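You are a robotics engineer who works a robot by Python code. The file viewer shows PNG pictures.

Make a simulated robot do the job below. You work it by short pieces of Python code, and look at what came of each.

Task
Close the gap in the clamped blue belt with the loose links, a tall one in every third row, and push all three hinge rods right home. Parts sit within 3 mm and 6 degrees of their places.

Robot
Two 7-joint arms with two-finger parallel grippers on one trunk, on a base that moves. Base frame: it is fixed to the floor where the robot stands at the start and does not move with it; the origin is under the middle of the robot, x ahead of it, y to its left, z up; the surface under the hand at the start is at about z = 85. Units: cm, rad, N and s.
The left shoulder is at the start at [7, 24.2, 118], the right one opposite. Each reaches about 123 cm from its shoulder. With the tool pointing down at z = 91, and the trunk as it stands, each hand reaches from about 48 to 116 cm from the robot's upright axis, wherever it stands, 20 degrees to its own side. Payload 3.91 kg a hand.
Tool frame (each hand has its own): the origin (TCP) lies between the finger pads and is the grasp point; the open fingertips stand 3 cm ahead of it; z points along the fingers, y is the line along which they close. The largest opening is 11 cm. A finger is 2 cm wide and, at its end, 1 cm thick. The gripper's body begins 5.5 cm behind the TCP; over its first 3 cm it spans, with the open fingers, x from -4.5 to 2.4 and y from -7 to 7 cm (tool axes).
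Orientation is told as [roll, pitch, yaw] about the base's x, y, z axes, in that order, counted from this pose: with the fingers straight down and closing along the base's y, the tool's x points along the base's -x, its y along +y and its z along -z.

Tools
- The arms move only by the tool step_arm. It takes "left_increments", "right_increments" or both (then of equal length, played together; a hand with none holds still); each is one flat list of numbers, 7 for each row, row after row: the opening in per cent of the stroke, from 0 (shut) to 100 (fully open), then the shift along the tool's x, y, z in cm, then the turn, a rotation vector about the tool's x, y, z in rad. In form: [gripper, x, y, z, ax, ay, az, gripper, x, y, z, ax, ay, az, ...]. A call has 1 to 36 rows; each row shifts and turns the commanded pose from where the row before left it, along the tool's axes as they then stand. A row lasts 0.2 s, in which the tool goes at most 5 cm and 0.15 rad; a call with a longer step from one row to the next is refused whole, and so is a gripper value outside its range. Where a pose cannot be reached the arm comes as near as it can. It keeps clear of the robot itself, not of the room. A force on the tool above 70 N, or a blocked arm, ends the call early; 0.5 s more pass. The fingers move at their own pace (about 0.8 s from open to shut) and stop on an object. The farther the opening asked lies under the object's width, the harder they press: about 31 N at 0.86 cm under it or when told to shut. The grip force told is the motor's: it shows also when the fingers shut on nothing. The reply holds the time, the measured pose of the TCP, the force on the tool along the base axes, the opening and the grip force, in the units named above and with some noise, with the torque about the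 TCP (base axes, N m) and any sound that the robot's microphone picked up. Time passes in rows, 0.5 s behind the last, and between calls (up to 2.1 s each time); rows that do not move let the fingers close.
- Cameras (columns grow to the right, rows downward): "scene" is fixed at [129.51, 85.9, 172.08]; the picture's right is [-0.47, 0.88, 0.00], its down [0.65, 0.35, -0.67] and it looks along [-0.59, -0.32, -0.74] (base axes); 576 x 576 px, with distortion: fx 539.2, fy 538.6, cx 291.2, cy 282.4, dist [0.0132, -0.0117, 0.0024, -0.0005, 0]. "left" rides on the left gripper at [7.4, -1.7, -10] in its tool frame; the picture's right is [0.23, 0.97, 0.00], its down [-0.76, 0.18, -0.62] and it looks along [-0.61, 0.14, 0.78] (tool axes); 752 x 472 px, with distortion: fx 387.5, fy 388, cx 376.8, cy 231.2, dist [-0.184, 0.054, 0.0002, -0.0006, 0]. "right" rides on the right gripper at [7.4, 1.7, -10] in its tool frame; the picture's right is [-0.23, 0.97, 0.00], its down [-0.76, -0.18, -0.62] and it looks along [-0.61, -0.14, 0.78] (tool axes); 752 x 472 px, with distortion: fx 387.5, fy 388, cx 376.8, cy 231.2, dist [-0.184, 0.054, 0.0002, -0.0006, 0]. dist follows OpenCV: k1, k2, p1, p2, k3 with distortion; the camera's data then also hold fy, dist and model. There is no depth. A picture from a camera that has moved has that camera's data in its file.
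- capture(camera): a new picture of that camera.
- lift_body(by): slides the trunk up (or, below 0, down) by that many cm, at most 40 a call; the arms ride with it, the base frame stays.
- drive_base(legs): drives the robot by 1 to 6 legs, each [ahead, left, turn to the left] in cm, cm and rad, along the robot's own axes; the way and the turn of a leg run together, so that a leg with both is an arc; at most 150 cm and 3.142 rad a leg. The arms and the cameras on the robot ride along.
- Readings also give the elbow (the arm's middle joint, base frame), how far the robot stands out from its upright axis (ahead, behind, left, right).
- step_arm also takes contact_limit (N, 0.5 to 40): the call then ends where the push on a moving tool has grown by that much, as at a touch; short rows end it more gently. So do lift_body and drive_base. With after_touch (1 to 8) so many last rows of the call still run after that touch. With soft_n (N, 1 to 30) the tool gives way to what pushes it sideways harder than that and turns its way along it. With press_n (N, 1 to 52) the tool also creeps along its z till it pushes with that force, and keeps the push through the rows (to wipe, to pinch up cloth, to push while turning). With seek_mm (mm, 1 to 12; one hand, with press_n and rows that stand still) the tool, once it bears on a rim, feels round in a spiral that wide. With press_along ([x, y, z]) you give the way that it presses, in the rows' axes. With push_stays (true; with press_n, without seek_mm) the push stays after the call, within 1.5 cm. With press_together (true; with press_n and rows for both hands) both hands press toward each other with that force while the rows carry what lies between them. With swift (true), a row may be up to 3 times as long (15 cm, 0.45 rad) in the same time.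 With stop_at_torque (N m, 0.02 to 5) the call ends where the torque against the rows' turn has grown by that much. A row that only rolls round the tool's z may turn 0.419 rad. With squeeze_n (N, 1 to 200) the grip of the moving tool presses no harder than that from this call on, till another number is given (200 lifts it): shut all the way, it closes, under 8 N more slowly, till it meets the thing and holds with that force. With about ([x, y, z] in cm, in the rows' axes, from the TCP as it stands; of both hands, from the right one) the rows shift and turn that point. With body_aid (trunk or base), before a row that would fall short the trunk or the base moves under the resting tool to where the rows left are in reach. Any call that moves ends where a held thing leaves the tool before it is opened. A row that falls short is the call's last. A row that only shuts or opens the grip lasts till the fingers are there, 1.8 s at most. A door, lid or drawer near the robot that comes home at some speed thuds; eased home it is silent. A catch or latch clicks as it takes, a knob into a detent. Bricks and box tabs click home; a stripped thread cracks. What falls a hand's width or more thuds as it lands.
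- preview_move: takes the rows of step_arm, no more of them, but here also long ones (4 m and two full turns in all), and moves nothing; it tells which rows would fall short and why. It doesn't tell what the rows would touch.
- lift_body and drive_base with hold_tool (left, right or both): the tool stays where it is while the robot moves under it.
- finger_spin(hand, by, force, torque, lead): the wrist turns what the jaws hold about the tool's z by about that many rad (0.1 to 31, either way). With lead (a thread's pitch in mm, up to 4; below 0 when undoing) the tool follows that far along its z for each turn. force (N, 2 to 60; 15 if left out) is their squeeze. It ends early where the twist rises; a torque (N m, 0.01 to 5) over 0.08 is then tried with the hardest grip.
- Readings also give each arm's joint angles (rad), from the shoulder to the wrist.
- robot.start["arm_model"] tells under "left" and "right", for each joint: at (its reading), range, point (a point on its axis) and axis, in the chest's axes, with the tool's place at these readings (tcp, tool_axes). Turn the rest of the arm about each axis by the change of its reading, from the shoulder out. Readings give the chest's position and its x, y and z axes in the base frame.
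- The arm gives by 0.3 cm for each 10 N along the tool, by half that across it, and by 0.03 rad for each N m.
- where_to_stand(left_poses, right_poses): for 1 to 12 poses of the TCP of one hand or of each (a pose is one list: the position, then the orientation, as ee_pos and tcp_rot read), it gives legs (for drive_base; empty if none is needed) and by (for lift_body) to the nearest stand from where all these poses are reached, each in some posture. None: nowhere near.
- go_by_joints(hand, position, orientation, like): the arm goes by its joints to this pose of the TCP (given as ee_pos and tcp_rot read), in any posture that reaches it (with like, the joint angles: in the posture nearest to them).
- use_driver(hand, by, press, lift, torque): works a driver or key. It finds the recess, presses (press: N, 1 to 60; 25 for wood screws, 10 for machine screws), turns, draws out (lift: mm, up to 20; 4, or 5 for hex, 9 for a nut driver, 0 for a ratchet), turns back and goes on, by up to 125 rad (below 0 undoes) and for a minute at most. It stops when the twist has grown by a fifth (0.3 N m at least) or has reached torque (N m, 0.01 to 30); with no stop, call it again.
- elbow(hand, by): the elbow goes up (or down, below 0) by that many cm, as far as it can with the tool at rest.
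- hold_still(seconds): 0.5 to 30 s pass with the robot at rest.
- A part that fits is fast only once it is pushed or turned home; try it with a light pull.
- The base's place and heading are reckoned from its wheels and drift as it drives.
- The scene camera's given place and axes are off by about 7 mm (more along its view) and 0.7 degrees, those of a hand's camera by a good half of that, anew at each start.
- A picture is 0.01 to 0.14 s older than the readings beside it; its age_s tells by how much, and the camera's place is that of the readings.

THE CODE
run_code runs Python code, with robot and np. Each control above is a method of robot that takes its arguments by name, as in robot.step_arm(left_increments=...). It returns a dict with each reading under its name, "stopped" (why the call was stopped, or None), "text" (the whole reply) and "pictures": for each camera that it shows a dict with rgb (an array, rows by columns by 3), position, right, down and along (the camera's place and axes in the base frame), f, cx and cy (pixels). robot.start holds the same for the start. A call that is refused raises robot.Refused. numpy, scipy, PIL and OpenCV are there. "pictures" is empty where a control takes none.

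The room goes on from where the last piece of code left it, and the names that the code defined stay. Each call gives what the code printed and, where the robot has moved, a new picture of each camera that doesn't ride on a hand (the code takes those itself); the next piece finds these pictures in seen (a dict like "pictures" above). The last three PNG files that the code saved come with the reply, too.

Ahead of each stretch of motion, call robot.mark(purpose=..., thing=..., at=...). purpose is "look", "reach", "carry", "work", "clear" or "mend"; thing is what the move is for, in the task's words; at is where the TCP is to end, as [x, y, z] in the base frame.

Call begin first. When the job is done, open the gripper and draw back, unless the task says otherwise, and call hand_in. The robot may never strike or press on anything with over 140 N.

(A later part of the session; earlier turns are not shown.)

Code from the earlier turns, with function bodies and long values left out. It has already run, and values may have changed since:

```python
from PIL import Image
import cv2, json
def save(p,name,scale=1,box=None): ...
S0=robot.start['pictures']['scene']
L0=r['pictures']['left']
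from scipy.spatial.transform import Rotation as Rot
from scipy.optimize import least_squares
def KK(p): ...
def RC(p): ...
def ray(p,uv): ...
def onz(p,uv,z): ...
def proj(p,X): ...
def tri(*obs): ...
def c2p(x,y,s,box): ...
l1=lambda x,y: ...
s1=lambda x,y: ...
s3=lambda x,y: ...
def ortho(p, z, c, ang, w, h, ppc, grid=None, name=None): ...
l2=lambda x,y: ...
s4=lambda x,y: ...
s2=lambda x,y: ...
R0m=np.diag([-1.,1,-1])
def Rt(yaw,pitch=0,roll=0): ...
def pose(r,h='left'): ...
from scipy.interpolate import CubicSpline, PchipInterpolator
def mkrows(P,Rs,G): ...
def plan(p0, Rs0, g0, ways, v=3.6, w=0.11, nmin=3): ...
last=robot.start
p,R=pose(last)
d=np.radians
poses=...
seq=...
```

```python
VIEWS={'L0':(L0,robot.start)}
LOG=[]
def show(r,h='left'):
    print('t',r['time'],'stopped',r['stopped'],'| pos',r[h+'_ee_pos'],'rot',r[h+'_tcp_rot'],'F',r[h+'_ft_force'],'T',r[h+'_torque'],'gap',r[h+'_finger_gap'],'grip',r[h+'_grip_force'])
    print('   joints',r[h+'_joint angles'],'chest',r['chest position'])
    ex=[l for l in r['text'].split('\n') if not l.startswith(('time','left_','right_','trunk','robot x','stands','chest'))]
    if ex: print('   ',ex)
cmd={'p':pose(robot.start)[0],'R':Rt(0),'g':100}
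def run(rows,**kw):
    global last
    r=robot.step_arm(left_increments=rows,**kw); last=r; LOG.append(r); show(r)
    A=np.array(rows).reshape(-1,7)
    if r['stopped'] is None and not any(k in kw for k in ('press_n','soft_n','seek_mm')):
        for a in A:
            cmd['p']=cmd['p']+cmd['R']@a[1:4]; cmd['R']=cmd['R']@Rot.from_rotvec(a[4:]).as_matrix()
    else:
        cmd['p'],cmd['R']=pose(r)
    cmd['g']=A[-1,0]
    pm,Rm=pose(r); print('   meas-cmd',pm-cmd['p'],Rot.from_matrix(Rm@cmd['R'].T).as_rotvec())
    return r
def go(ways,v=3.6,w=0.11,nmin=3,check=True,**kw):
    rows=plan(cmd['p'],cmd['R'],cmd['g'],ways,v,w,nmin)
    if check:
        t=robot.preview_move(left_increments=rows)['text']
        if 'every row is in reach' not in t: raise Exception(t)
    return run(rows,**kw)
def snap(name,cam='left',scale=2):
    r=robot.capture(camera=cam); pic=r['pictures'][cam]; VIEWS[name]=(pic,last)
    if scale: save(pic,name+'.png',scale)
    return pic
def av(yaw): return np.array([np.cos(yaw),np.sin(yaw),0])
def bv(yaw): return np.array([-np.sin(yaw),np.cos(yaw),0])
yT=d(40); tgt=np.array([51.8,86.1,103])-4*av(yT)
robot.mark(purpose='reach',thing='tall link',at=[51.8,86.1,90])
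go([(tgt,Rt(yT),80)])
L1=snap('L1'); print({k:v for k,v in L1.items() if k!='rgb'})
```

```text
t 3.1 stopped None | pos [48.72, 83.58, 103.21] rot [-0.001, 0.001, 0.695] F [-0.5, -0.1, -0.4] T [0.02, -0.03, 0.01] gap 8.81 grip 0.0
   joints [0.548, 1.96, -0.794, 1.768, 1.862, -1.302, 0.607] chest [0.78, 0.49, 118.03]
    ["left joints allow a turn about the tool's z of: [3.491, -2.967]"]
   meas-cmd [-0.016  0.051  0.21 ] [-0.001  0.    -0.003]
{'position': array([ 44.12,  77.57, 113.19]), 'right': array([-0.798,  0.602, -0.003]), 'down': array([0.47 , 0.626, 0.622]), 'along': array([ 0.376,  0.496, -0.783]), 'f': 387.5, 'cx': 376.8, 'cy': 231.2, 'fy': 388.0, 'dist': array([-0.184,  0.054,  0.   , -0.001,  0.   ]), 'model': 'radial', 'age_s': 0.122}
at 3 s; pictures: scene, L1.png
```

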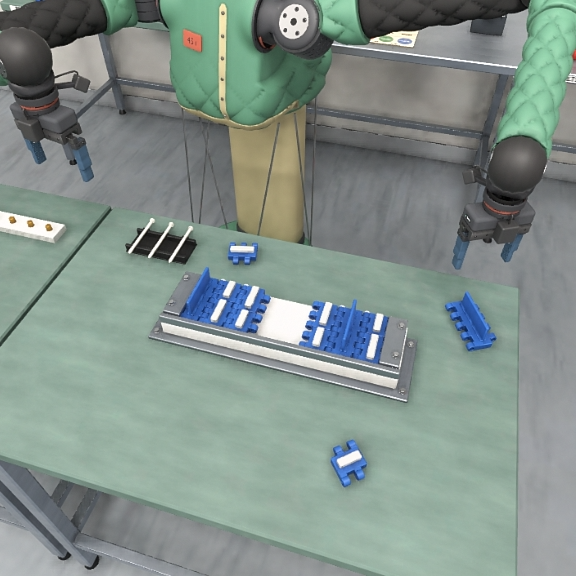

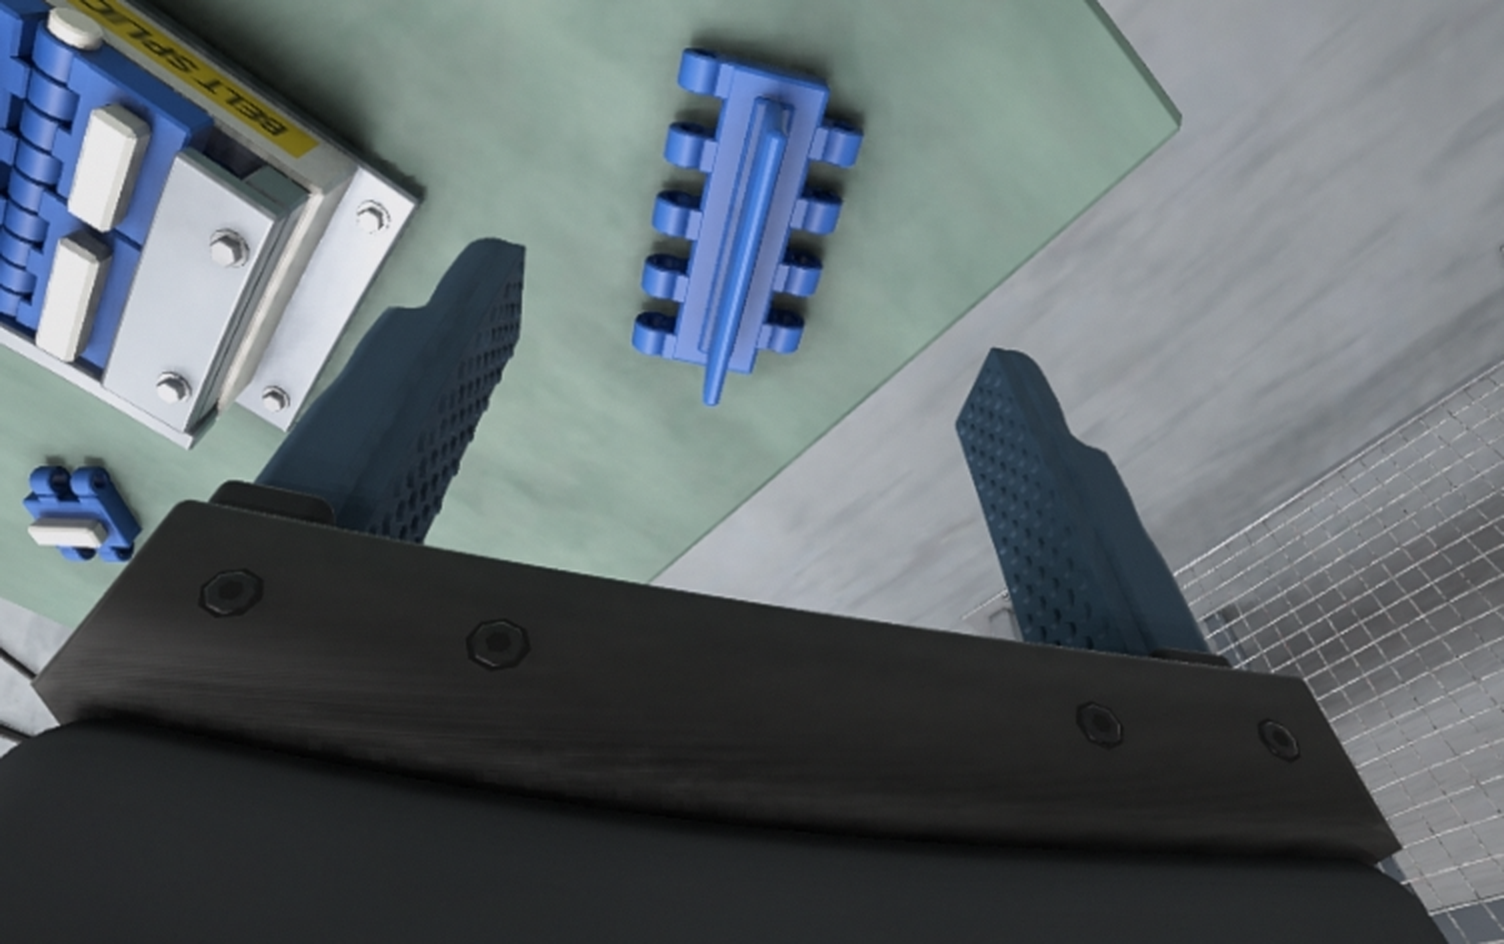

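```python
for i in range(4):
    r=robot.capture(camera='left'); q=r['pictures']['left']
    print(r.keys() if i==0 else '',q['position'],[float(x) for x in q['right']],q['along'],q['age_s'])
for n,(q,rr) in VIEWS.items():
    pm,Rm=pose(rr); print(n,Rm.T@(q['position']-pm),(Rm.T@RC(q)).T.ravel())
print(tri((L0,l2(566,485)),(L1,(355.5,199))))
print('k8',tri((L0,l2(357,492)),(L1,(326,168))))
print('bolt3',tri((L0,l1(1610,268)),(L1,(112,125))))
print('bolt4',tri((L0,l1(1582,487)),(L1,(85,195))))
print('basecorner',tri((L0,l1(1706,133)),(L1,(209,101))))
save(L1,'a.png',7,(305,15,445,210))
ortho(L1,85.6,(51.8,86.1),yT,12,16,70,1,'b.png')
```

```text
dict_keys(['stopped', 'text', 'taken', 'pictures']) [ 44.12  77.57 113.19] [-0.7983, 0.6023, -0.0025] [ 0.376  0.496 -0.783] 0.122
 [ 44.12  77.57 113.19] [-0.7983, 0.6023, -0.0025] [ 0.376  0.496 -0.783] 0.122
 [ 44.12  77.57 113.19] [-0.7983, 0.6023, -0.0025] [ 0.376  0.496 -0.783] 0.122
 [ 44.12  77.57 113.19] [-0.7983, 0.6023, -0.0025] [ 0.376  0.496 -0.783] 0.122
L0 [ 7.322 -1.663 -9.963] [ 0.227  0.974  0.    -0.762  0.177 -0.622 -0.606  0.141  0.783]
L1 [ 7.392 -1.68  -9.971] [ 0.227  0.974  0.002 -0.761  0.179 -0.623 -0.607  0.14   0.782]
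(array([54.443, 88.756, 90.766]), [0.14, 0.14])
k8 (array([56.585, 87.275, 86.104]), [0.12, 0.12])
bolt3 (array([62.425, 74.335, 92.061]), [0.05, 0.05])
bolt4 (array([69.239, 75.734, 91.941]), [0.06, 0.06])
basecorner (array([59.707, 77.481, 85.973]), [0.03, 0.03])
at 3 s; pictures: a.png, b.png
```

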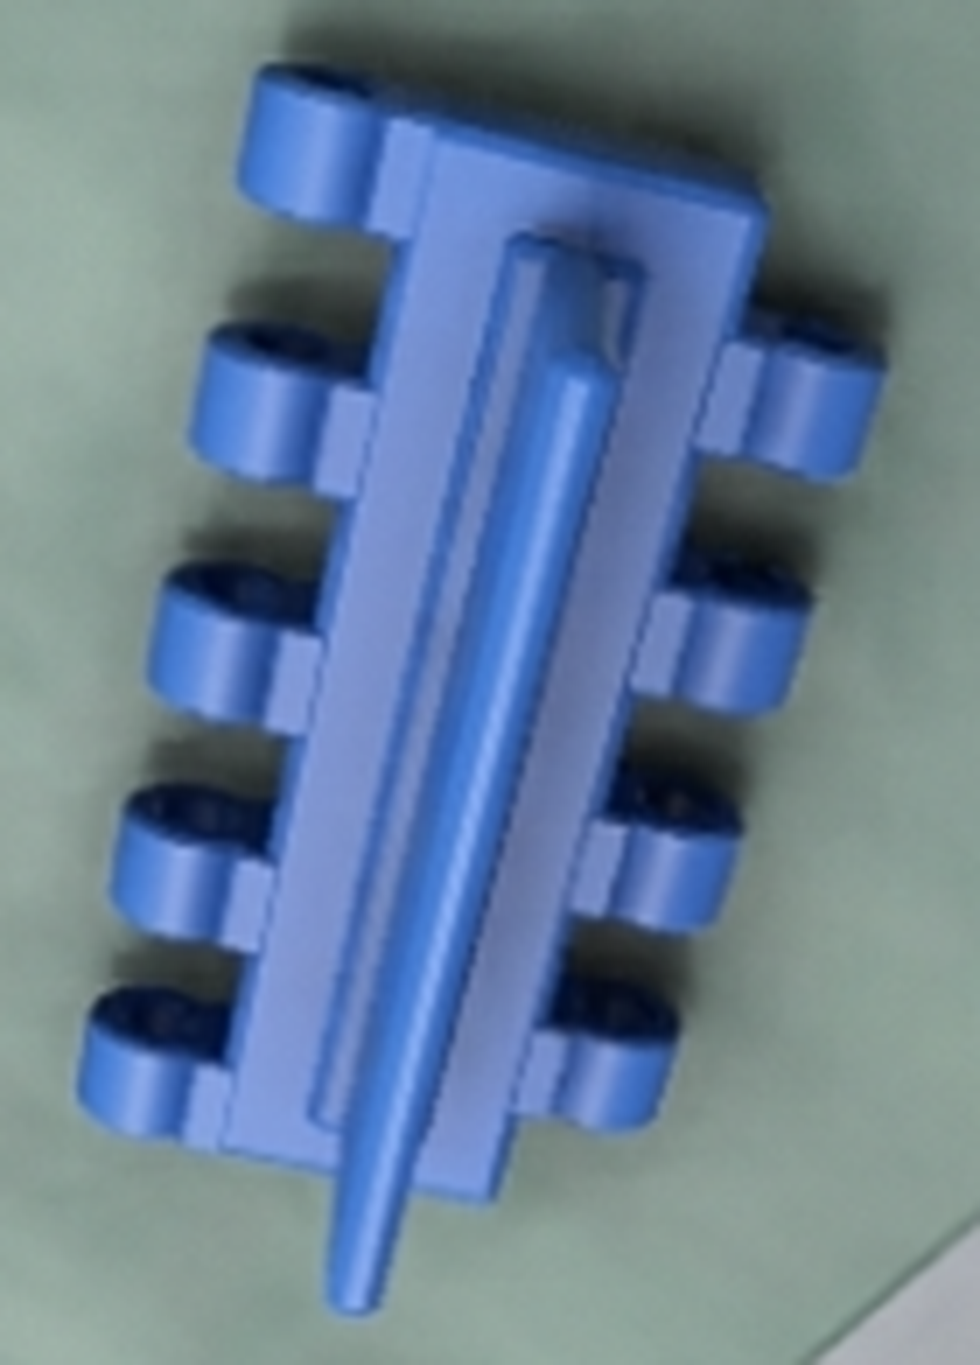

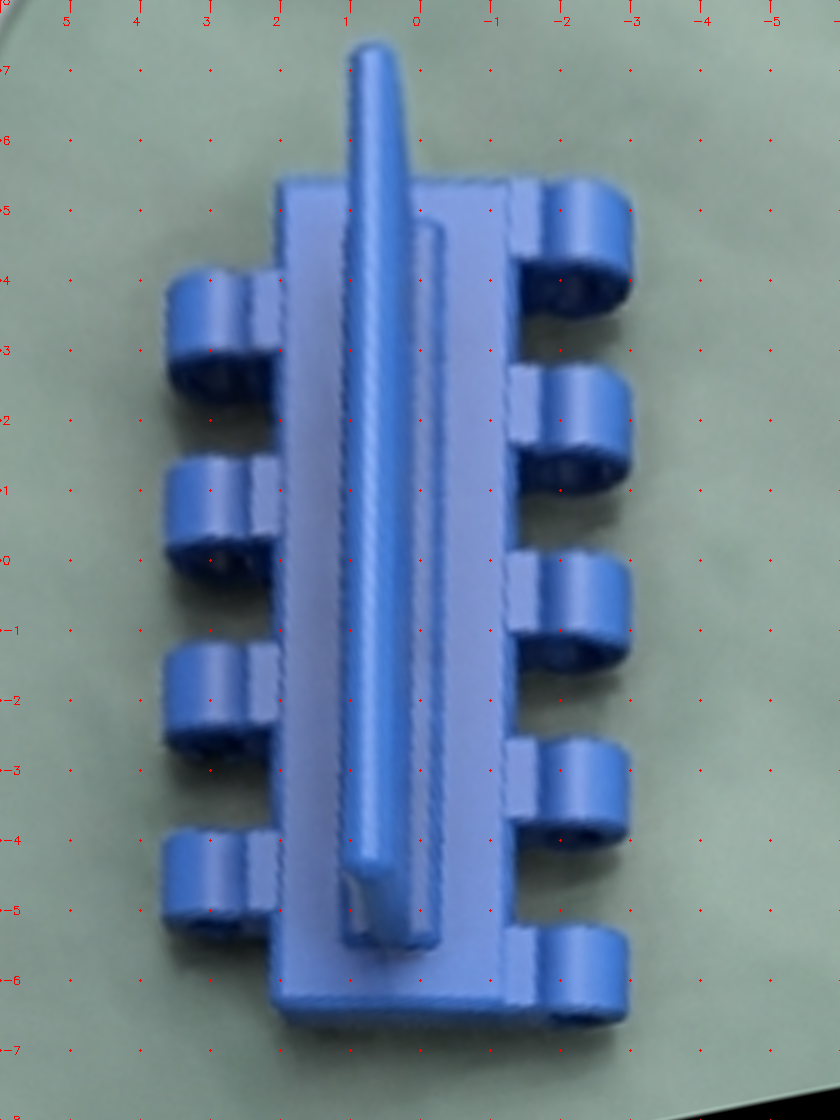

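```python
def crop(p,box,s,step=10,gamma=1.0):
    im=Image.fromarray(p['rgb']).crop(box); im=np.array(im.resize((im.width*s,im.height*s),Image.BICUBIC))
    if gamma!=1: im=(255*(im/255.)**gamma).astype(np.uint8)
    im=im.copy()
    for x in range(int(np.ceil(box[0]/step))*step,box[2],step):
        X=int((x-box[0]+0.5)*s); cv2.line(im,(X,0),(X,8),(255,0,0),1); cv2.putText(im,str(x),(X-12,20),0,0.4,(255,0,0),1)
        for y in range(int(np.ceil(box[1]/step))*step,box[3],step): cv2.circle(im,(X,int((y-box[1]+0.5)*s)),1,(255,0,0),-1)
    for y in range(int(np.ceil(box[1]/step))*step,box[3],step):
        cv2.putText(im,str(y),(0,int((y-box[1]+0.5)*s)+4),0,0.4,(255,0,0),1)
    return im
def sv(im,n='a.png'): Image.fromarray(im).save(n)
sv(np.vstack([np.hstack([crop(L0,(180,105,260,185),9,gamma=.6),crop(L0,(485,165,565,245),9,gamma=.6)]),np.hstack([crop(L1,(210,105,290,185),9,gamma=.6),crop(L1,(460,160,540,240),9,gamma=.6)])]))
sv(crop(L1,(0,0,220,230),6),'b.png')
MT=np.array([7.39,-1.68,-9.97]); 
pm,Rm=pose(last)
for s in (-1,1):
    for x in (1,-1):
        print(s,x,proj(L1,pm+Rm@np.array([x,s*8.8/2,3])),proj(L0,pose(robot.start)[0]+pose(robot.start)[1]@np.array([x,s*5.5,3])))
```

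```text
-1 1 [[264.149 128.797]] [[233.659 122.288]]
-1 -1 [[260.863 175.328]] [[232.569 169.463]]
1 1 [[491.317 176.738]] [[516.218 181.468]]
1 -1 [[472.764 216.684]] [[496.403 220.595]]
at 3 s; pictures: a.png, b.png
```

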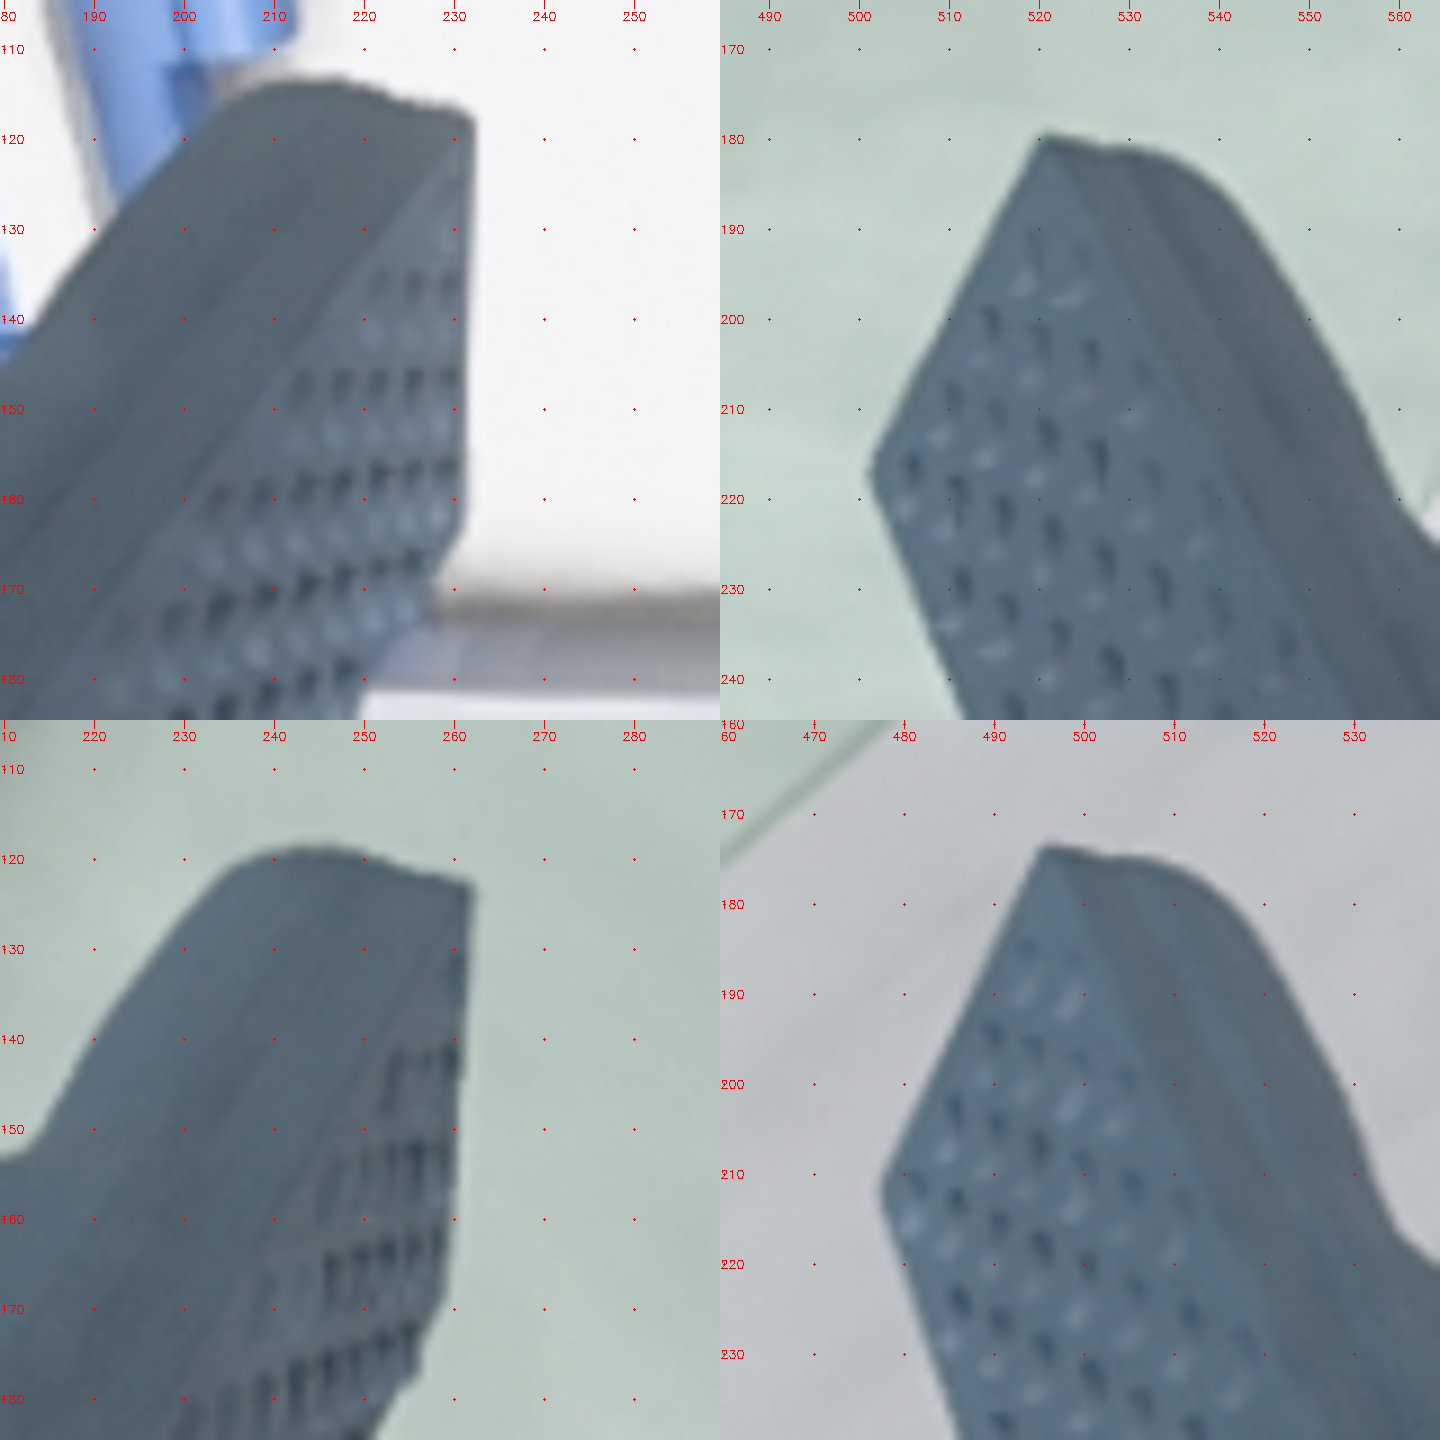

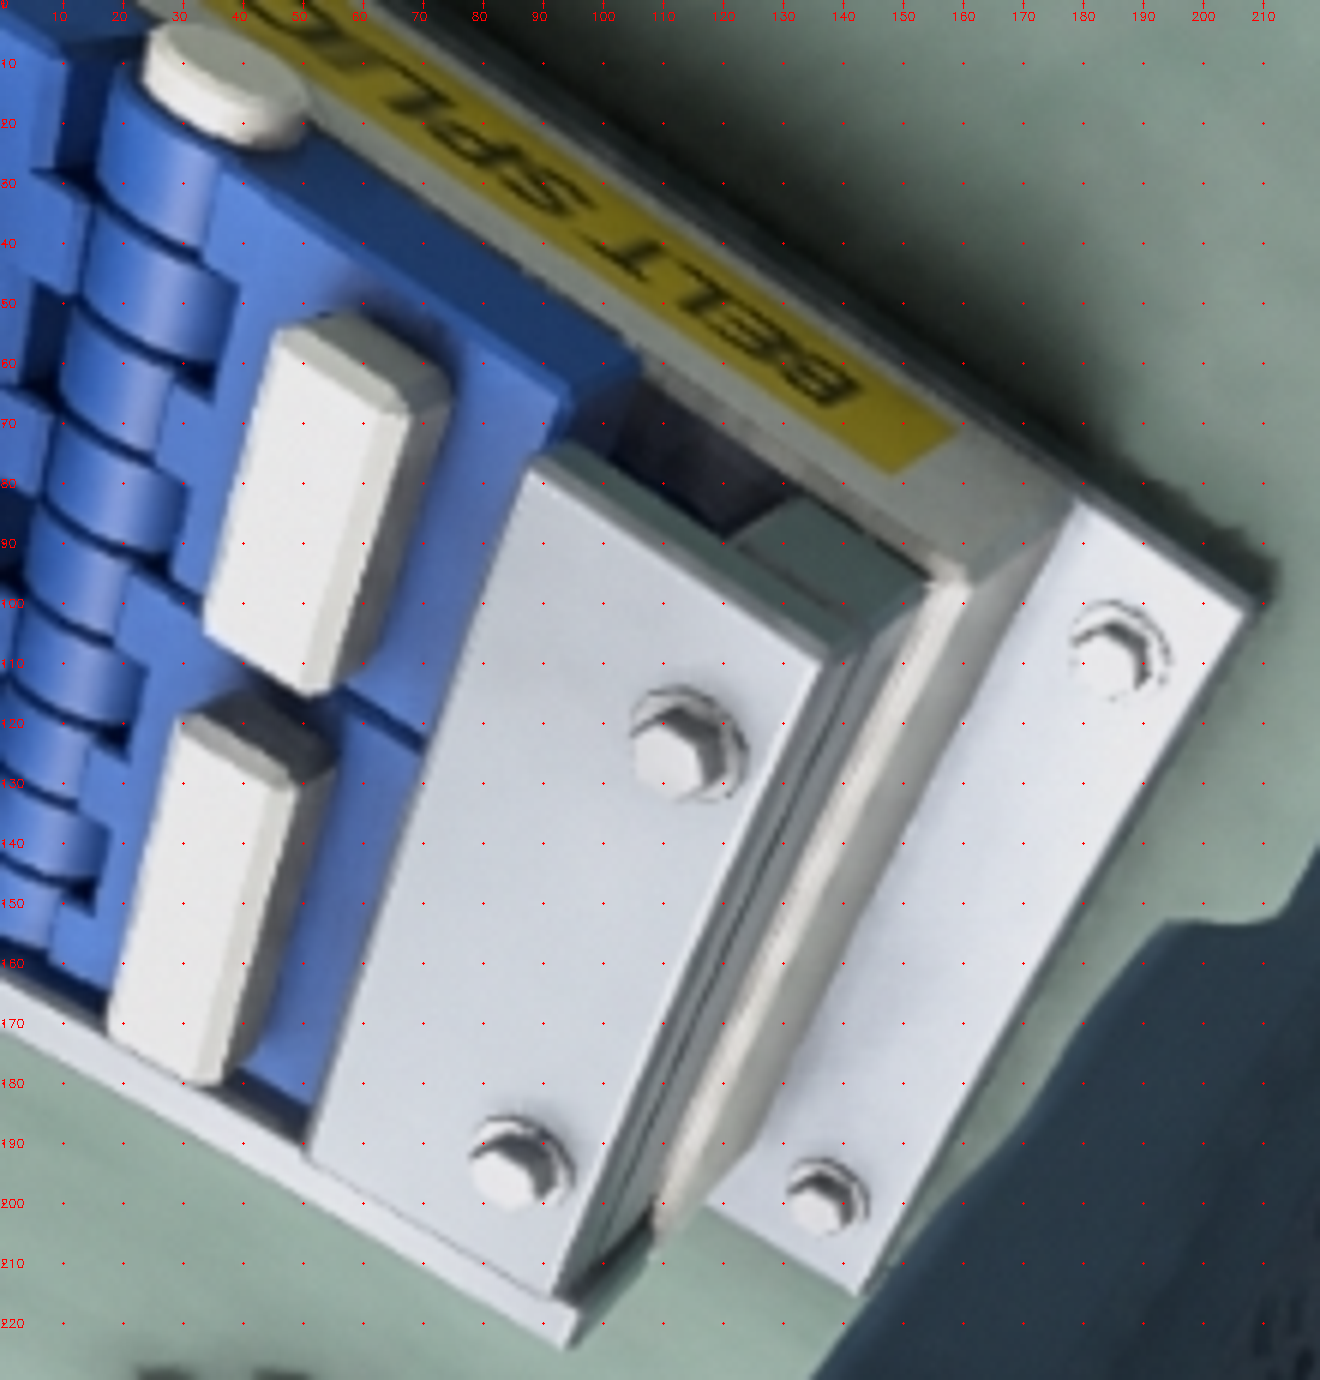

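```python
src=r'''
import numpy as np, cv2
from scipy.spatial.transform import Rotation as Rot
from scipy.optimize import least_squares
from scipy.ndimage import map_coordinates, gaussian_filter
from PIL import Image
MT=np.array([7.38,-1.68,-9.97])
_M=np.array([[0.227,0.974,0],[-0.762,0.178,-0.622],[-0.606,0.141,0.783]]).T
_U,_,_V=np.linalg.svd(_M); MR=_U@_V
def RC(p):
    M=np.array([p['right'],p['down'],p['along']],float).T
    U,_,Vt=np.linalg.svd(M); return U@Vt
def toolpose(p):
    R=RC(p)@MR.T; return np.array(p['position'])-R@MT,R
def campose(v,q):
    p=v['pic']
    if v['cam']=='scene':
        return np.array(p['position'])+[q['Sx'],q['Sy'],q['Sz']],Rot.from_rotvec([q['Sa'],q['Sb'],q['Sc']]).as_matrix()@v['Rc']
    t,R=v['tool']
    return t+R@(MT+[q['cx'],q['cy'],q['cz']]),R@Rot.from_rotvec([q['ca'],q['cb'],q['cc']]).as_matrix()@MR
def pj(p,o,Rc,X):
    c=(np.atleast_2d(X)-o)@Rc; x=c[:,0]/c[:,2]; y=c[:,1]/c[:,2]; k1,k2,p1,p2,k3=p['dist']; r2=x*x+y*y
    f=1+k1*r2+k2*r2*r2
    return np.stack([p['f']*(x*f+2*p1*x*y+p2*(r2+2*x*x))+p['cx'],p['fy']*(y*f+p1*(r2+2*y*y)+2*p2*x*y)+p['cy']],1)
def cpic(v,q):
    o,R=campose(v,q); p=dict(v['pic']); p.update(position=o,right=R[:,0],down=R[:,1],along=R[:,2]); return p
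def link(q,s0,s1,kind,b0=0,a0=None):
    # prims: (type,material,centre,half,bevel); slots s0..s1; origin: middle of the piece (or of belt if a0=0), bottom
    w,kw,H,P=q['w'],q['kw'],q['H'],q['P']; out=[]
    am=((s0+s1)/2-4)*w; off=0 if a0==0 else -am
    hl=((s1-s0)*w+kw)/2
    out.append(('box',1,(am+off,b0,H/2),(hl,q['hb'],H/2),0.08))
    for s in range(s0,s1+1):
        sg=-1 if s%2==0 else 1; a=(s-4)*w+off
        out.append(('cyl',1,(a,b0+sg*P/2,H/2),(kw/2,H/2,H/2),0))
        out.append(('box',1,(a,b0+sg*(P/2+1.5)/2,H/2),(kw/2,(P/2-1.5)/2,q['nk']),0.01))
    if kind=='tall':
        out.append(('box',1,(am+off,b0,H+q['fh']/2),(q['fl'],q['ft'],q['fh']/2),0.2))
    else:
        out.append(('box',2,(am+off,b0,H+q['ph']/2-0.1),(hl-q['pi'],q['pw'],q['ph']/2+0.1),0.2))
    return out
def belt(q):
    P=q['P']; out=[]
    out+=link(q,0,8,'tall',-3.5*P,0)+link(q,0,3,'f',-2.5*P,0)+link(q,4,8,'f',-2.5*P,0)+link(q,0,4,'f',-1.5*P,0)+link(q,5,8,'f',-1.5*P,0)
    out+=link(q,0,4,'f',1.5*P,0)+link(q,5,8,'f',1.5*P,0)+link(q,0,8,'tall',2.5*P,0)+link(q,0,3,'f',3.5*P,0)+link(q,4,8,'f',3.5*P,0)
    e=4*q['w']+q['kw']/2
    for k in (-3,-2,2,3): out.append(('cyl',2,(-e-q['hg']-q['hh'],k*P,q['H']/2),(q['hh'],q['hr'],q['hr']),0))
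    out.append(('box',3,(e+0.1+0.5,0,0.5),(0.5,23,1.3),0.01))
    for s in (-1,1): out.append(('box',3,(0,s*21,1.2),(e+0.05,1.95,1.2),0.01))
    return out
def rod(q):
    # origin: under side of head, on the axis; shaft along +a
    return [('cyl',2,(-q['hh'],0,0),(q['hh'],q['hr'],q['hr']),0),('cyl',4,(q['rl']/2,0,0),(q['rl']/2,q['rr'],q['rr']),0)]
SH={'tall':lambda q:link(q,0,8,'tall'),'short':lambda q:link(q,0,3,'f'),'long':lambda q:link(q,4,8,'f'),'belt':belt,'rod':rod}
def g(q,k): return q.get(k,0.)
def opose(q,v,n,frame):
    R=Rot.from_euler('xyz',[g(q,n+'r'),g(q,n+'p'),g(q,n+'w')]).as_matrix(); t=np.array([g(q,n+'x'),g(q,n+'y'),g(q,n+'z')])
    if frame=='table': t=t+[0,0,q['zt']]
    elif frame=='tool':
        tp,Rt=v['tool']; Ru=Rt@np.diag([-1.,1,-1]); return tp+Ru@t,Ru@R
    elif frame=='belt':
        tp,Ru=opose(q,v,'B','world'); return tp+Ru@t,Ru@R
    return t,R
def cast(o,D,objs):
    best=np.full(len(D),np.inf); idx=np.full(len(D),-1); mat=np.zeros(len(D),int); n=0
    for prims,t,R in objs:
        ol=R.T@(o-t); Dl=D@R; Dl=np.where(np.abs(Dl)<1e-9,1e-9,Dl)
        for ty,m,c,h,bev in prims:
            oo=ol-np.array(c); h=np.array(h)
            if ty=='box':
                h=h-0.29*bev
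                t1=(-h-oo)/Dl; t2=(h-oo)/Dl; lo=np.minimum(t1,t2).max(1); hi=np.maximum(t1,t2).min(1)
            else:
                t1=(-h[0]-oo[0])/Dl[:,0]; t2=(h[0]-oo[0])/Dl[:,0]
                A=Dl[:,1]**2+Dl[:,2]**2; B=oo[1]*Dl[:,1]+oo[2]*Dl[:,2]; C=oo[1]**2+oo[2]**2-h[1]**2; ds=B*B-A*C
                sq=np.sqrt(np.maximum(ds,0)); lo=np.maximum(np.minimum(t1,t2),(-B-sq)/A); hi=np.where(ds>0,np.minimum(np.maximum(t1,t2),(-B+sq)/A),-np.inf)
            ok=(lo<hi)&(lo>0)&(lo<best); best[ok]=lo[ok]; idx[ok]=n; mat[ok]=m; n+=1
    return best,idx,mat
def samples(prims,ol,step):
    out=[]
    for i,(ty,m,c,h,bev) in enumerate(prims):
        if m==3: continue
        c=np.array(c); h=np.array(h)
        if ty=='box':
            for ax in range(3):
                j,k=[x for x in range(3) if x!=ax]; L=h[ax]-bev-0.08
                if L<=0.02: continue
                ts=np.linspace(-L,L,max(1,int(2*L/step)+1)+2)[1:-1]/h[ax]
                for sj in (-1,1):
                    for sk in (-1,1):
                        kk=np.zeros(3); kk[j]=sj; kk[k]=sk; e=-kk*bev; vv=ol-(c+kk*h+e); E=np.eye(3)[ax]
                        nn=np.cross(E,vv); nn/=np.linalg.norm(nn)
                        if nn[j]*sj<0: nn=-nn
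                        if nn[k]*sk<0: continue
                        for t in ts:
                            k2=kk.copy(); k2[ax]=t; out.append((i,k2,e+bev*nn,nn,E))
        else:
            vv=ol-c; dd=np.hypot(vv[1],vv[2]); ph=np.arctan2(vv[2],vv[1]); al=np.arccos(min(1,h[1]/dd)); L=max(h[0]-0.12,0.01)
            for s in (-1,1):
                th=ph+s*al; nn=np.array([0,np.cos(th),np.sin(th)])
                for t in np.linspace(-L,L,int(2*L/step)+3)[1:-1]/h[0]: out.append((i,nn+[t,0,0],np.zeros(3),nn,np.array([1.,0,0])))
            for s in (-1,1):
                front=(vv[0]-s*h[0])*s>0
                for th in np.arange(0,2*np.pi,min(0.45,step/h[1])):
                    rr=np.array([0,np.cos(th),np.sin(th)]); side=(vv@rr)>h[1]
                    if side==front: continue
                    E=np.array([0,-np.sin(th),np.cos(th)]); kk=rr+[s,0,0]; nn=np.cross(E,vv-kk*h); nn/=np.linalg.norm(nn)
                    if nn@kk<0: nn=-nn
                    out.append((i,kk,np.zeros(3),nn,E))
    return out
def mkview(pic,cam,objs,gap=None,wt=1):
    v=dict(pic=pic,cam=cam,objs=objs,gap=gap,wt=wt,Rc=RC(pic))
    if cam!='scene': v['tool']=toolpose(pic)
    f=pic['rgb'].astype(float); v['blue']=f[...,2]-(f[...,0]+f[...,1])/2; v['red']=f[...,0]
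    return v
def gripper(v):
    gp=v['gap']/2; P=[('box',3,(-1,0,-9),(3.55,7.3,3.7),0)]
    for s in (-1,1):
        P+=[('box',3,(0,s*(gp+0.5),1.5),(1.12,0.62,1.6),0),('box',3,(0,s*(gp+0.65),-0.5),(1.17,0.77,1.9),0),('box',3,(0,s*(gp+0.95),-3),(1.25,1.1,3.1),0)]
    return (P,)+tuple(v['tool'])
def measure(v,q,rng,step=0.3,thr=12):
    o,Rc=campose(v,q); p=v['pic']; objs=[(SH[s](q),)+opose(q,v,n,fr) for s,n,fr in v['objs']]
    allo=objs+([gripper(v)] if v['cam']!='scene' else []); M=[]; base=0; Hh,Ww=v['blue'].shape
    for oi,(prims,t,R) in enumerate(objs):
        S=samples(prims,R.T@(o-t),step)
        I=np.array([s[0] for s in S]); K=np.array([s[1] for s in S]); E=np.array([s[2] for s in S]); N=np.array([s[3] for s in S])@R.T; T=np.array([s[4] for s in S])@R.T
        C=np.array([x[2] for x in prims]); Hs=np.array([x[3] for x in prims]); ms=np.array([x[1] for x in prims])[I]
        X=(C[I]+K*Hs[I]+E)@R.T+t; dist=np.linalg.norm(X-o,axis=1); px=(dist/p['f'])[:,None]
        cc=(X-o)@Rc; infov=(cc[:,2]>0)&(np.hypot(cc[:,0],cc[:,1])<1.5*cc[:,2])
        _,ii,mi=cast(o,X-N*np.maximum(px*1.0,0.1)-o,allo); _,io,mo=cast(o,X+N*np.maximum(px*0.7,0.05)-o,allo); _,io2,mo2=cast(o,X+N*px*2.5-o,allo)
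        ok=infov&(ii==I+base)&(mo!=ms)&(mo!=3)&(mo2==mo)&~((ms==2)&(mo==4))&~((ms==4)&(mo==2))
        if v['objs'][oi][0]!='rod': ok&=(ms==1)|(mo==1)
        ok&=~((ms==1)&(mo==2))
        base+=len(prims)
        uv=pj(p,o,Rc,X); tg=pj(p,o,Rc,X+T*0.01)-uv; nn=np.stack([tg[:,1],-tg[:,0]],1); nn/=np.linalg.norm(nn,axis=1)[:,None]+1e-12
        nn*=np.sign(((pj(p,o,Rc,X+N*0.01)-uv)*nn).sum(1))[:,None]
        ok&=(uv[:,0]>4)&(uv[:,0]<Ww-5)&(uv[:,1]>4)&(uv[:,1]<Hh-5)
        if 'roi' in v: ok&=v['roi'](uv,v['objs'][oi][1])
        if not ok.any(): continue
        I,K,E,uv,nn,ms,mo=I[ok],K[ok],E[ok],uv[ok],nn[ok],ms[ok],mo[ok]
        s=np.arange(-rng-1,rng+1.01,0.25); tt=np.stack([nn[:,1],-nn[:,0]],1); pr=0
        for dt in (-0.8,0,0.8):
            Q=uv[:,None]+s[None,:,None]*nn[:,None]+dt*tt[:,None]
            pb=map_coordinates(v['blue'],[Q[...,1],Q[...,0]],order=1,mode='nearest'); pw=map_coordinates(v['red'],[Q[...,1],Q[...,0]],order=1,mode='nearest')
            pr=pr+np.where((ms==1)[:,None],pb,np.where((mo==1)[:,None],-pb,pw))/3
        gr=(pr[:,:-8]-pr[:,8:]); gr=gaussian_filter(gr,(0,1.5)); sc=s[4:-4]
        j=np.argmax(gr*np.exp(-0.5*(sc/(rng*1.2))**2),1); 
        for _ in range(8):
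            r_=np.arange(len(j)); jl=np.maximum(j-1,0); jr=np.minimum(j+1,len(sc)-1)
            j=np.where(gr[r_,jl]>gr[r_,j],jl,np.where(gr[r_,jr]>gr[r_,j],jr,j))
        good=(j>0)&(j<len(sc)-1); j=np.clip(j,1,len(sc)-2); a,b,c=gr[r_,j-1],gr[r_,j],gr[r_,j+1]
        off=sc[j]+0.25*0.5*(a-c)/np.minimum(a-2*b+c,-1e-6); good&=b>thr
        M.append(dict(oi=oi,I=I[good],K=K[good],E=E[good],n=nn[good],uv=(uv+off[:,None]*nn)[good],w=np.minimum(b[good]/50,1)))
    return M
def resid(v,q,M,cache):
    o,Rc=campose(v,q); out=[]
    for m in M:
        if len(m['I'])==0: continue
        s,n,fr=v['objs'][m['oi']]
        if s not in cache:
            prims=SH[s](q); cache[s]=(np.array([x[2] for x in prims]),np.array([x[3] for x in prims]))
        C,Hs=cache[s]; t,R=opose(q,v,n,fr)
        X=(C[m['I']]+m['K']*Hs[m['I']]+m['E'])@R.T+t
        out.append(((pj(v['pic'],o,Rc,X)-m['uv'])*m['n']).sum(1)*m['w']*v['wt'])
    return np.concatenate(out) if out else np.zeros(0)
def fingres(v,q):
    o,Rc=campose(v,q); t,R=v['tool']; out=[]
    for (sy,sx),uv in v.get('fing',{}).items():
        out.append((pj(v['pic'],o,Rc,t+R@np.array([sx*q['Fw'],sy*(v['gap']/2+q['Fg']),q['Fz']]))[0]-uv)*1.5)
    return np.concatenate(out) if out else np.zeros(0)
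def fit(views,q,free,prior={},rngs=(4,3,2,2),extra=None,verbose=True):
    q=dict(q)
    for k in free: q.setdefault(k,0.)
    for rng in rngs:
        Ms=[measure(v,q,rng) for v in views]
        def f(x):
            qq=dict(q); qq.update(zip(free,x)); cache={}
            e=np.concatenate([resid(v,qq,M,cache) for v,M in zip(views,Ms)]); sc=0.25*rng
            e=np.sign(e)*sc*np.sqrt(np.log1p((e/sc)**2))
            return np.concatenate([e]+[fingres(v,qq) for v in views]+[[(qq[k]-m)/s for k,(m,s) in prior.items() if k in free]]+([extra(qq)] if extra else []))
        r=least_squares(f,[q[k] for k in free],x_scale='jac',max_nfev=15); q.update(zip(free,[float(x) for x in r.x]))
    if verbose:
        for v,M in zip(views,Ms):
            e=resid(v,q,M,{})/v['wt']; print(' view',v.get('name'),len(e),'med|e| %.2f'%np.median(np.abs(e)) if len(e) else '','fing',np.round(fingres(v,q)/1.5,1))
        try: sd=np.sqrt(np.diag(np.linalg.inv(r.jac.T@r.jac)))
        except Exception: sd=np.zeros(len(free))
        print('  '.join('%s=%.4f(%.3f)'%(k,q[k],s) for k,s in zip(free,sd)))
    return q
def overlay(v,q,box,s,name=None,gamma=1,rng=2):
    im=Image.fromarray(v['pic']['rgb']).crop(box); im=np.array(im.resize((int(im.width*s),int(im.height*s)),Image.BICUBIC))
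    im=(255*(im/255.)**gamma).astype(np.uint8).copy()
    o,Rc=campose(v,q); objs=[(SH[sh](q),)+opose(q,v,n,fr) for sh,n,fr in v['objs']]; base=0
    allo=objs+([gripper(v)] if v['cam']!='scene' else [])
    for prims,t,R in objs:
        S=samples(prims,R.T@(o-t),0.12); I=np.array([x[0] for x in S]); K=np.array([x[1] for x in S]); E=np.array([x[2] for x in S]); N=np.array([x[3] for x in S])@R.T
        C=np.array([x[2] for x in prims]); Hs=np.array([x[3] for x in prims]); X=(C[I]+K*Hs[I]+E)@R.T+t
        _,ii,_=cast(o,X-N*0.07-o,allo); cc=(X-o)@Rc; ok=(ii==I+base)&(np.hypot(cc[:,0],cc[:,1])<1.5*cc[:,2]); base+=len(prims)
        for u in pj(v['pic'],o,Rc,X[ok]) if ok.any() else []:
            cv2.circle(im,(int((u[0]-box[0]+0.5)*s),int((u[1]-box[1]+0.5)*s)),1,(255,40,0),-1)
    if name: Image.fromarray(im).save(name)
    return im
'''
open('mf.py','w').write(src)
import importlib,sys; sys.path.insert(0,'.')
import mf; importlib.reload(mf)
q=dict(cx=0,cy=0,cz=0,ca=0,cb=0,cc=0,Sx=0,Sy=0,Sz=0,Sa=0,Sb=0,Sc=0,w=1.3,kw=1.1,H=1.5,P=5.0,hb=1.65,nk=0.68,fh=4,fl=5.0,ft=0.35,ph=0.8,pi=0.4,pw=0.7,hg=0.02,hh=0.2,hr=0.6,rl=11.4,rr=0.3,Fw=1,Fg=0,Fz=3,zt=85)
V={}
V['L0']=mf.mkview(L0,'left',[('belt','B','world'),('tall','T','table'),('short','K','table')],11.0)
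V['L1']=mf.mkview(L1,'left',[('belt','B','world'),('tall','T','table'),('short','K','table')],8.8)
V['S0']=mf.mkview(S0,'scene',[('belt','B','world'),('tall','T','table'),('short','K','table'),('long','G','table')])
V['L0']['fing']={(-1,1):(232.3,117.3),(-1,-1):(231.2,163.5),(1,1):(520.0,179.2),(1,-1):(500.8,217)}
V['L1']['fing']={(-1,1):(262.3,122.6),(-1,-1):(259,168.3),(1,1):(495.3,173.2),(1,-1):(477.2,211.5)}
for k in V: V[k]['name']=k
# point-based start
pts={'ft':{'L0':l2(566,485),'L1':(355.5,199),'S0':s4(628,518)},'k8':{'L0':l2(357,492),'L1':(326,169),'S0':s4(422,718)},
 'b3':{'L0':l1(1610,272),'L1':(110.5,127),'S0':s3(903,403)},'b4':{'L0':l1(1582,490),'L1':(83.5,196.5),'S0':s3(885,492)},
 'bc':{'L0':l1(1706,133),'L1':(208.5,101.5),'S0':s3(953,451)},'sh':{'L0':(393,264.5),'L1':(32,268),'S0':s3(748,802)},
 'b1':{'L0':l1(120,272),'S0':s1(112,116)},'b2':{'L0':l1(206,474),'S0':s1(8,293)},'t0':{'L0':l1(183,262),'S0':s1(260,55)},'p5':{'L0':l1(1085,285),'S0':s1(1090,365)},
 'bb':{'L0':l1(1668,190),'L1':(184,111),'S0':s3(932,461)}}
camk=['cx','cy','cz','ca','cb','cc']; sck=['Sx','Sy','Sz','Sa','Sb','Sc']
PRI={**{k:(0,0.3) for k in camk[:3]},**{k:(0,0.006) for k in camk[3:]},**{k:(0,0.7) for k in sck[:3]},**{k:(0,0.01) for k in sck[3:]},'Fw':(1,0.03),'Fg':(0,0.05),'Fz':(3,0.1)}
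fr=camk+sck+['Fw','Fg','Fz']
X0=np.array([tri(*[(V[k]['pic'],u) for k,u in o.items()])[0] for o in pts.values()])
def f(x):
    qq=dict(q); qq.update(zip(fr,x)); X=x[len(fr):].reshape(-1,3); out=[]
    for Xi,o in zip(X,pts.values()):
        for k,u in o.items(): out.append(mf.pj(V[k]['pic'],*mf.campose(V[k],qq),Xi)[0]-u)
    return np.concatenate(out+[mf.fingres(V[k],qq) for k in('L0','L1')]+[[(qq[k]-PRI[k][0])/PRI[k][1] for k in fr]])
r=least_squares(f,np.r_[[q[k] for k in fr],X0.ravel()],x_scale='jac'); q.update(zip(fr,r.x))
print({k:round(q[k],4) for k in fr}); print(dict(zip(pts,r.x[len(fr):].reshape(-1,3)))); print(r.fun)
```

```text
{'cx': np.float64(-0.2713), 'cy': np.float64(-0.0397), 'cz': np.float64(0.1142), 'ca': np.float64(-0.0011), 'cb': np.float64(-0.0039), 'cc': np.float64(-0.0035), 'Sx': np.float64(-0.4908), 'Sy': np.float64(0.0872), 'Sz': np.float64(0.1818), 'Sa': np.float64(-0.0018), 'Sb': np.float64(0.0069), 'Sc': np.float64(-0.0042), 'Fw': np.float64(0.9571), 'Fg': np.float64(0.0469), 'Fz': np.float64(2.991)}
{'ft': array([54.879, 89.164, 90.174]), 'k8': array([56.91 , 87.502, 85.983]), 'b3': array([63.09 , 74.541, 91.723]), 'b4': array([69.964, 75.958, 91.639]), 'bc': array([60.293, 77.773, 85.457]), 'sh': array([89.828, 76.039, 87.245]), 'b1': array([71.966, 31.049, 91.469]), 'b2': array([78.908, 32.436, 91.393]), 't0': array([69.827, 35.206, 94.077]), 'p5': array([66.928, 60.498, 91.416]), 'bb': array([62.112, 77.005, 85.987])}
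[-0.586 -0.568  0.129  0.509 -0.04   0.025  0.651 -0.785 -0.705  0.029  0.357  0.517 -0.113  0.187  0.027 -0.101  0.288 -0.049 -0.333  0.346  0.132
 -0.137  0.412 -0.195  0.717  0.96   0.216 -0.526 -0.846 -0.216 -0.69  -0.098  0.328  0.325  0.023 -0.165  0.006 -0.001 -0.007 -0.008  0.058 -0.009
 -0.066 -0.068 -0.091  0.011  0.124  0.129  0.004 -0.    -0.007 -0.002  0.213  0.373  0.068 -0.215 -0.173 -0.083 -0.049 -0.077 -0.173 -0.211  0.442
 -0.354 -0.152 -0.178  0.156  0.374  0.182  0.407 -0.021 -0.493 -0.445  0.527 -0.904 -0.132  0.381 -0.183 -0.646 -0.578 -0.701  0.125  0.26  -0.183
  0.693 -0.421 -1.43   0.938 -0.09 ]
at 3 s; pictures: none, as the robot has not moved
```

```python
cp=lambda k:mf.cpic(V[k],q)
# initial poses
pb=d(11.8); p5=np.array([66.93,60.5,91.4]); Bc=p5+2.6*av(pb)-7.5*bv(pb)
q.update(Bx=Bc[0],By=Bc[1],Bz=89.0,Bw=pb,zt=84.9,Kx=89.85,Ky=76.04,Kw=d(-37),Tw=yT)
Tc=np.array([56.91,87.5,0])-5.2*av(yT)+2.5*bv(yT); q.update(Tx=Tc[0],Ty=Tc[1])
G_=onz(cp('S0'),s2(1528,460),87.2); q.update(Gx=G_[0],Gy=G_[1],Gw=d(-65))
objk=['zt','Bx','By','Bz','Bw','Tx','Ty','Tw','Kx','Ky','Kw','Gx','Gy','Gw']
dimk=['w','kw','H','P','hb','fh','fl','ft','ph','pi','pw','hh','hr']
PRI.update({k:(q[k],0.2) for k in dimk})
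vs=[V[k] for k in('L0','L1','S0')]
q=mf.fit(vs,q,objk,PRI,(5,4,3))
q=mf.fit(vs,q,objk+dimk+fr,PRI,(3,2,2,2))
mf.overlay(V['L1'],q,(0,0,450,290),4,'a.png'); mf.overlay(V['L0'],q,(60,0,620,290),3.2,'b.png'); mf.overlay(V['S0'],q,(170,230,510,495),5,'c.png')
```

```text
Traceback (most recent call last):
  File "code12", line 12, in <module>
    q=mf.fit(vs,q,objk,PRI,(5,4,3))
KeyError: 'tool'
at 3 s; pictures: none, as the robot has not moved
```

```python
src=src.replace("def fingres(v,q):\n","def fingres(v,q):\n    if 'fing' not in v: return np.zeros(0)\n")
open('mf.py','w').write(src); importlib.invalidate_caches(); importlib.reload(mf)
import time; t0=time.time()
q=mf.fit(vs,q,objk,PRI,(5,4,3))
q=mf.fit(vs,q,objk+dimk+fr,PRI,(3,2,2,2)); print(time.time()-t0)
mf.overlay(V['L1'],q,(0,0,450,290),4,'a.png'); mf.overlay(V['L0'],q,(60,0,620,290),3.2,'b.png'); mf.overlay(V['S0'],q,(170,230,510,495),5,'c.png')
```

```text
Traceback (most recent call last):
  File "code13", line 3, in <module>
    open('mf.py','w').write(src); importlib.invalidate_caches(); importlib.reload(mf)
                                                                 ~~~~~~~~~~~~~~~~^^^^
ImportError: module mf not in sys.modules
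at 3 s; pictures: none, as the robot has not moved
```

```python
import types,time
def loadmf():
    global mf
    mf=types.ModuleType('mf'); exec(src,mf.__dict__)
loadmf(); t0=time.time()
q=mf.fit(vs,q,objk,PRI,(5,4,3))
q=mf.fit(vs,q,objk+dimk+fr,PRI,(3,2,2,2)); print(time.time()-t0)
mf.overlay(V['L1'],q,(0,0,450,290),4,'a.png'); mf.overlay(V['L0'],q,(60,0,620,290),3.2,'b.png'); mf.overlay(V['S0'],q,(170,230,510,495),5,'c.png')
```

```text
view L0 605 med|e| 0.48 fing [-0.  -0.1 -0.1 -0.1  0.3 -0.2 -0.1 -0.1]
 view L1 278 med|e| 0.34 fing [ 0.1  0.2  0.1  0.3 -0.  -0.3 -0.3  0.4]
 view S0 832 med|e| 0.37 fing []
zt=84.8802(0.023)  Bx=70.9202(0.016)  By=53.6725(0.011)  Bz=88.9583(0.025)  Bw=0.2059(0.001)  Tx=51.2850(0.010)  Ty=86.1686(0.013)  Tw=0.6966(0.002)  Kx=89.9176(0.023)  Ky=76.0516(0.019)  Kw=-0.6572(0.008)  Gx=55.5229(0.053)  Gy=34.1105(0.042)  Gw=-1.1326(0.014)
 view L0 599 med|e| 0.18 fing [-0.1 -0.1 -0.1 -0.2  0.4 -0.2 -0.1 -0.1]
 view L1 252 med|e| 0.18 fing [ 0.1  0.2  0.2  0.2 -0.  -0.3 -0.3  0.4]
 view S0 866 med|e| 0.15 fing []
zt=84.9010(0.175)  Bx=71.0139(0.107)  By=53.4548(0.065)  Bz=88.9404(0.170)  Bw=0.2036(0.002)  Tx=51.3709(0.047)  Ty=86.1502(0.068)  Tw=0.6944(0.003)  Kx=90.0436(0.132)  Ky=75.9325(0.116)  Kw=-0.6616(0.009)  Gx=55.5381(0.177)  Gy=34.0155(0.109)  Gw=-1.1328(0.016)  w=1.3006(0.005)  kw=1.0490(0.023)  H=1.4742(0.022)  P=5.0846(0.008)  hb=1.6949(0.014)  fh=4.0242(0.082)  fl=4.9532(0.070)  ft=0.2848(0.023)  ph=1.0086(0.050)  pi=0.4831(0.029)  pw=0.6936(0.011)  hh=0.2203(0.145)  hr=0.5559(0.040)  cx=-0.2473(0.060)  cy=-0.0042(0.032)  cz=0.1423(0.125)  ca=0.0008(0.001)  cb=-0.0064(0.002)  cc=-0.0027(0.002)  Sx=-0.2315(0.332)  Sy=-0.0877(0.270)  Sz=0.1191(0.273)  Sa=-0.0023(0.002)  Sb=0.0085(0.003)  Sc=-0.0060(0.002)  Fw=0.9570(0.012)  Fg=0.0390(0.035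)  Fz=2.9864(0.095)
25.19832944869995
at 3 s; pictures: a.png, b.png, c.png
```

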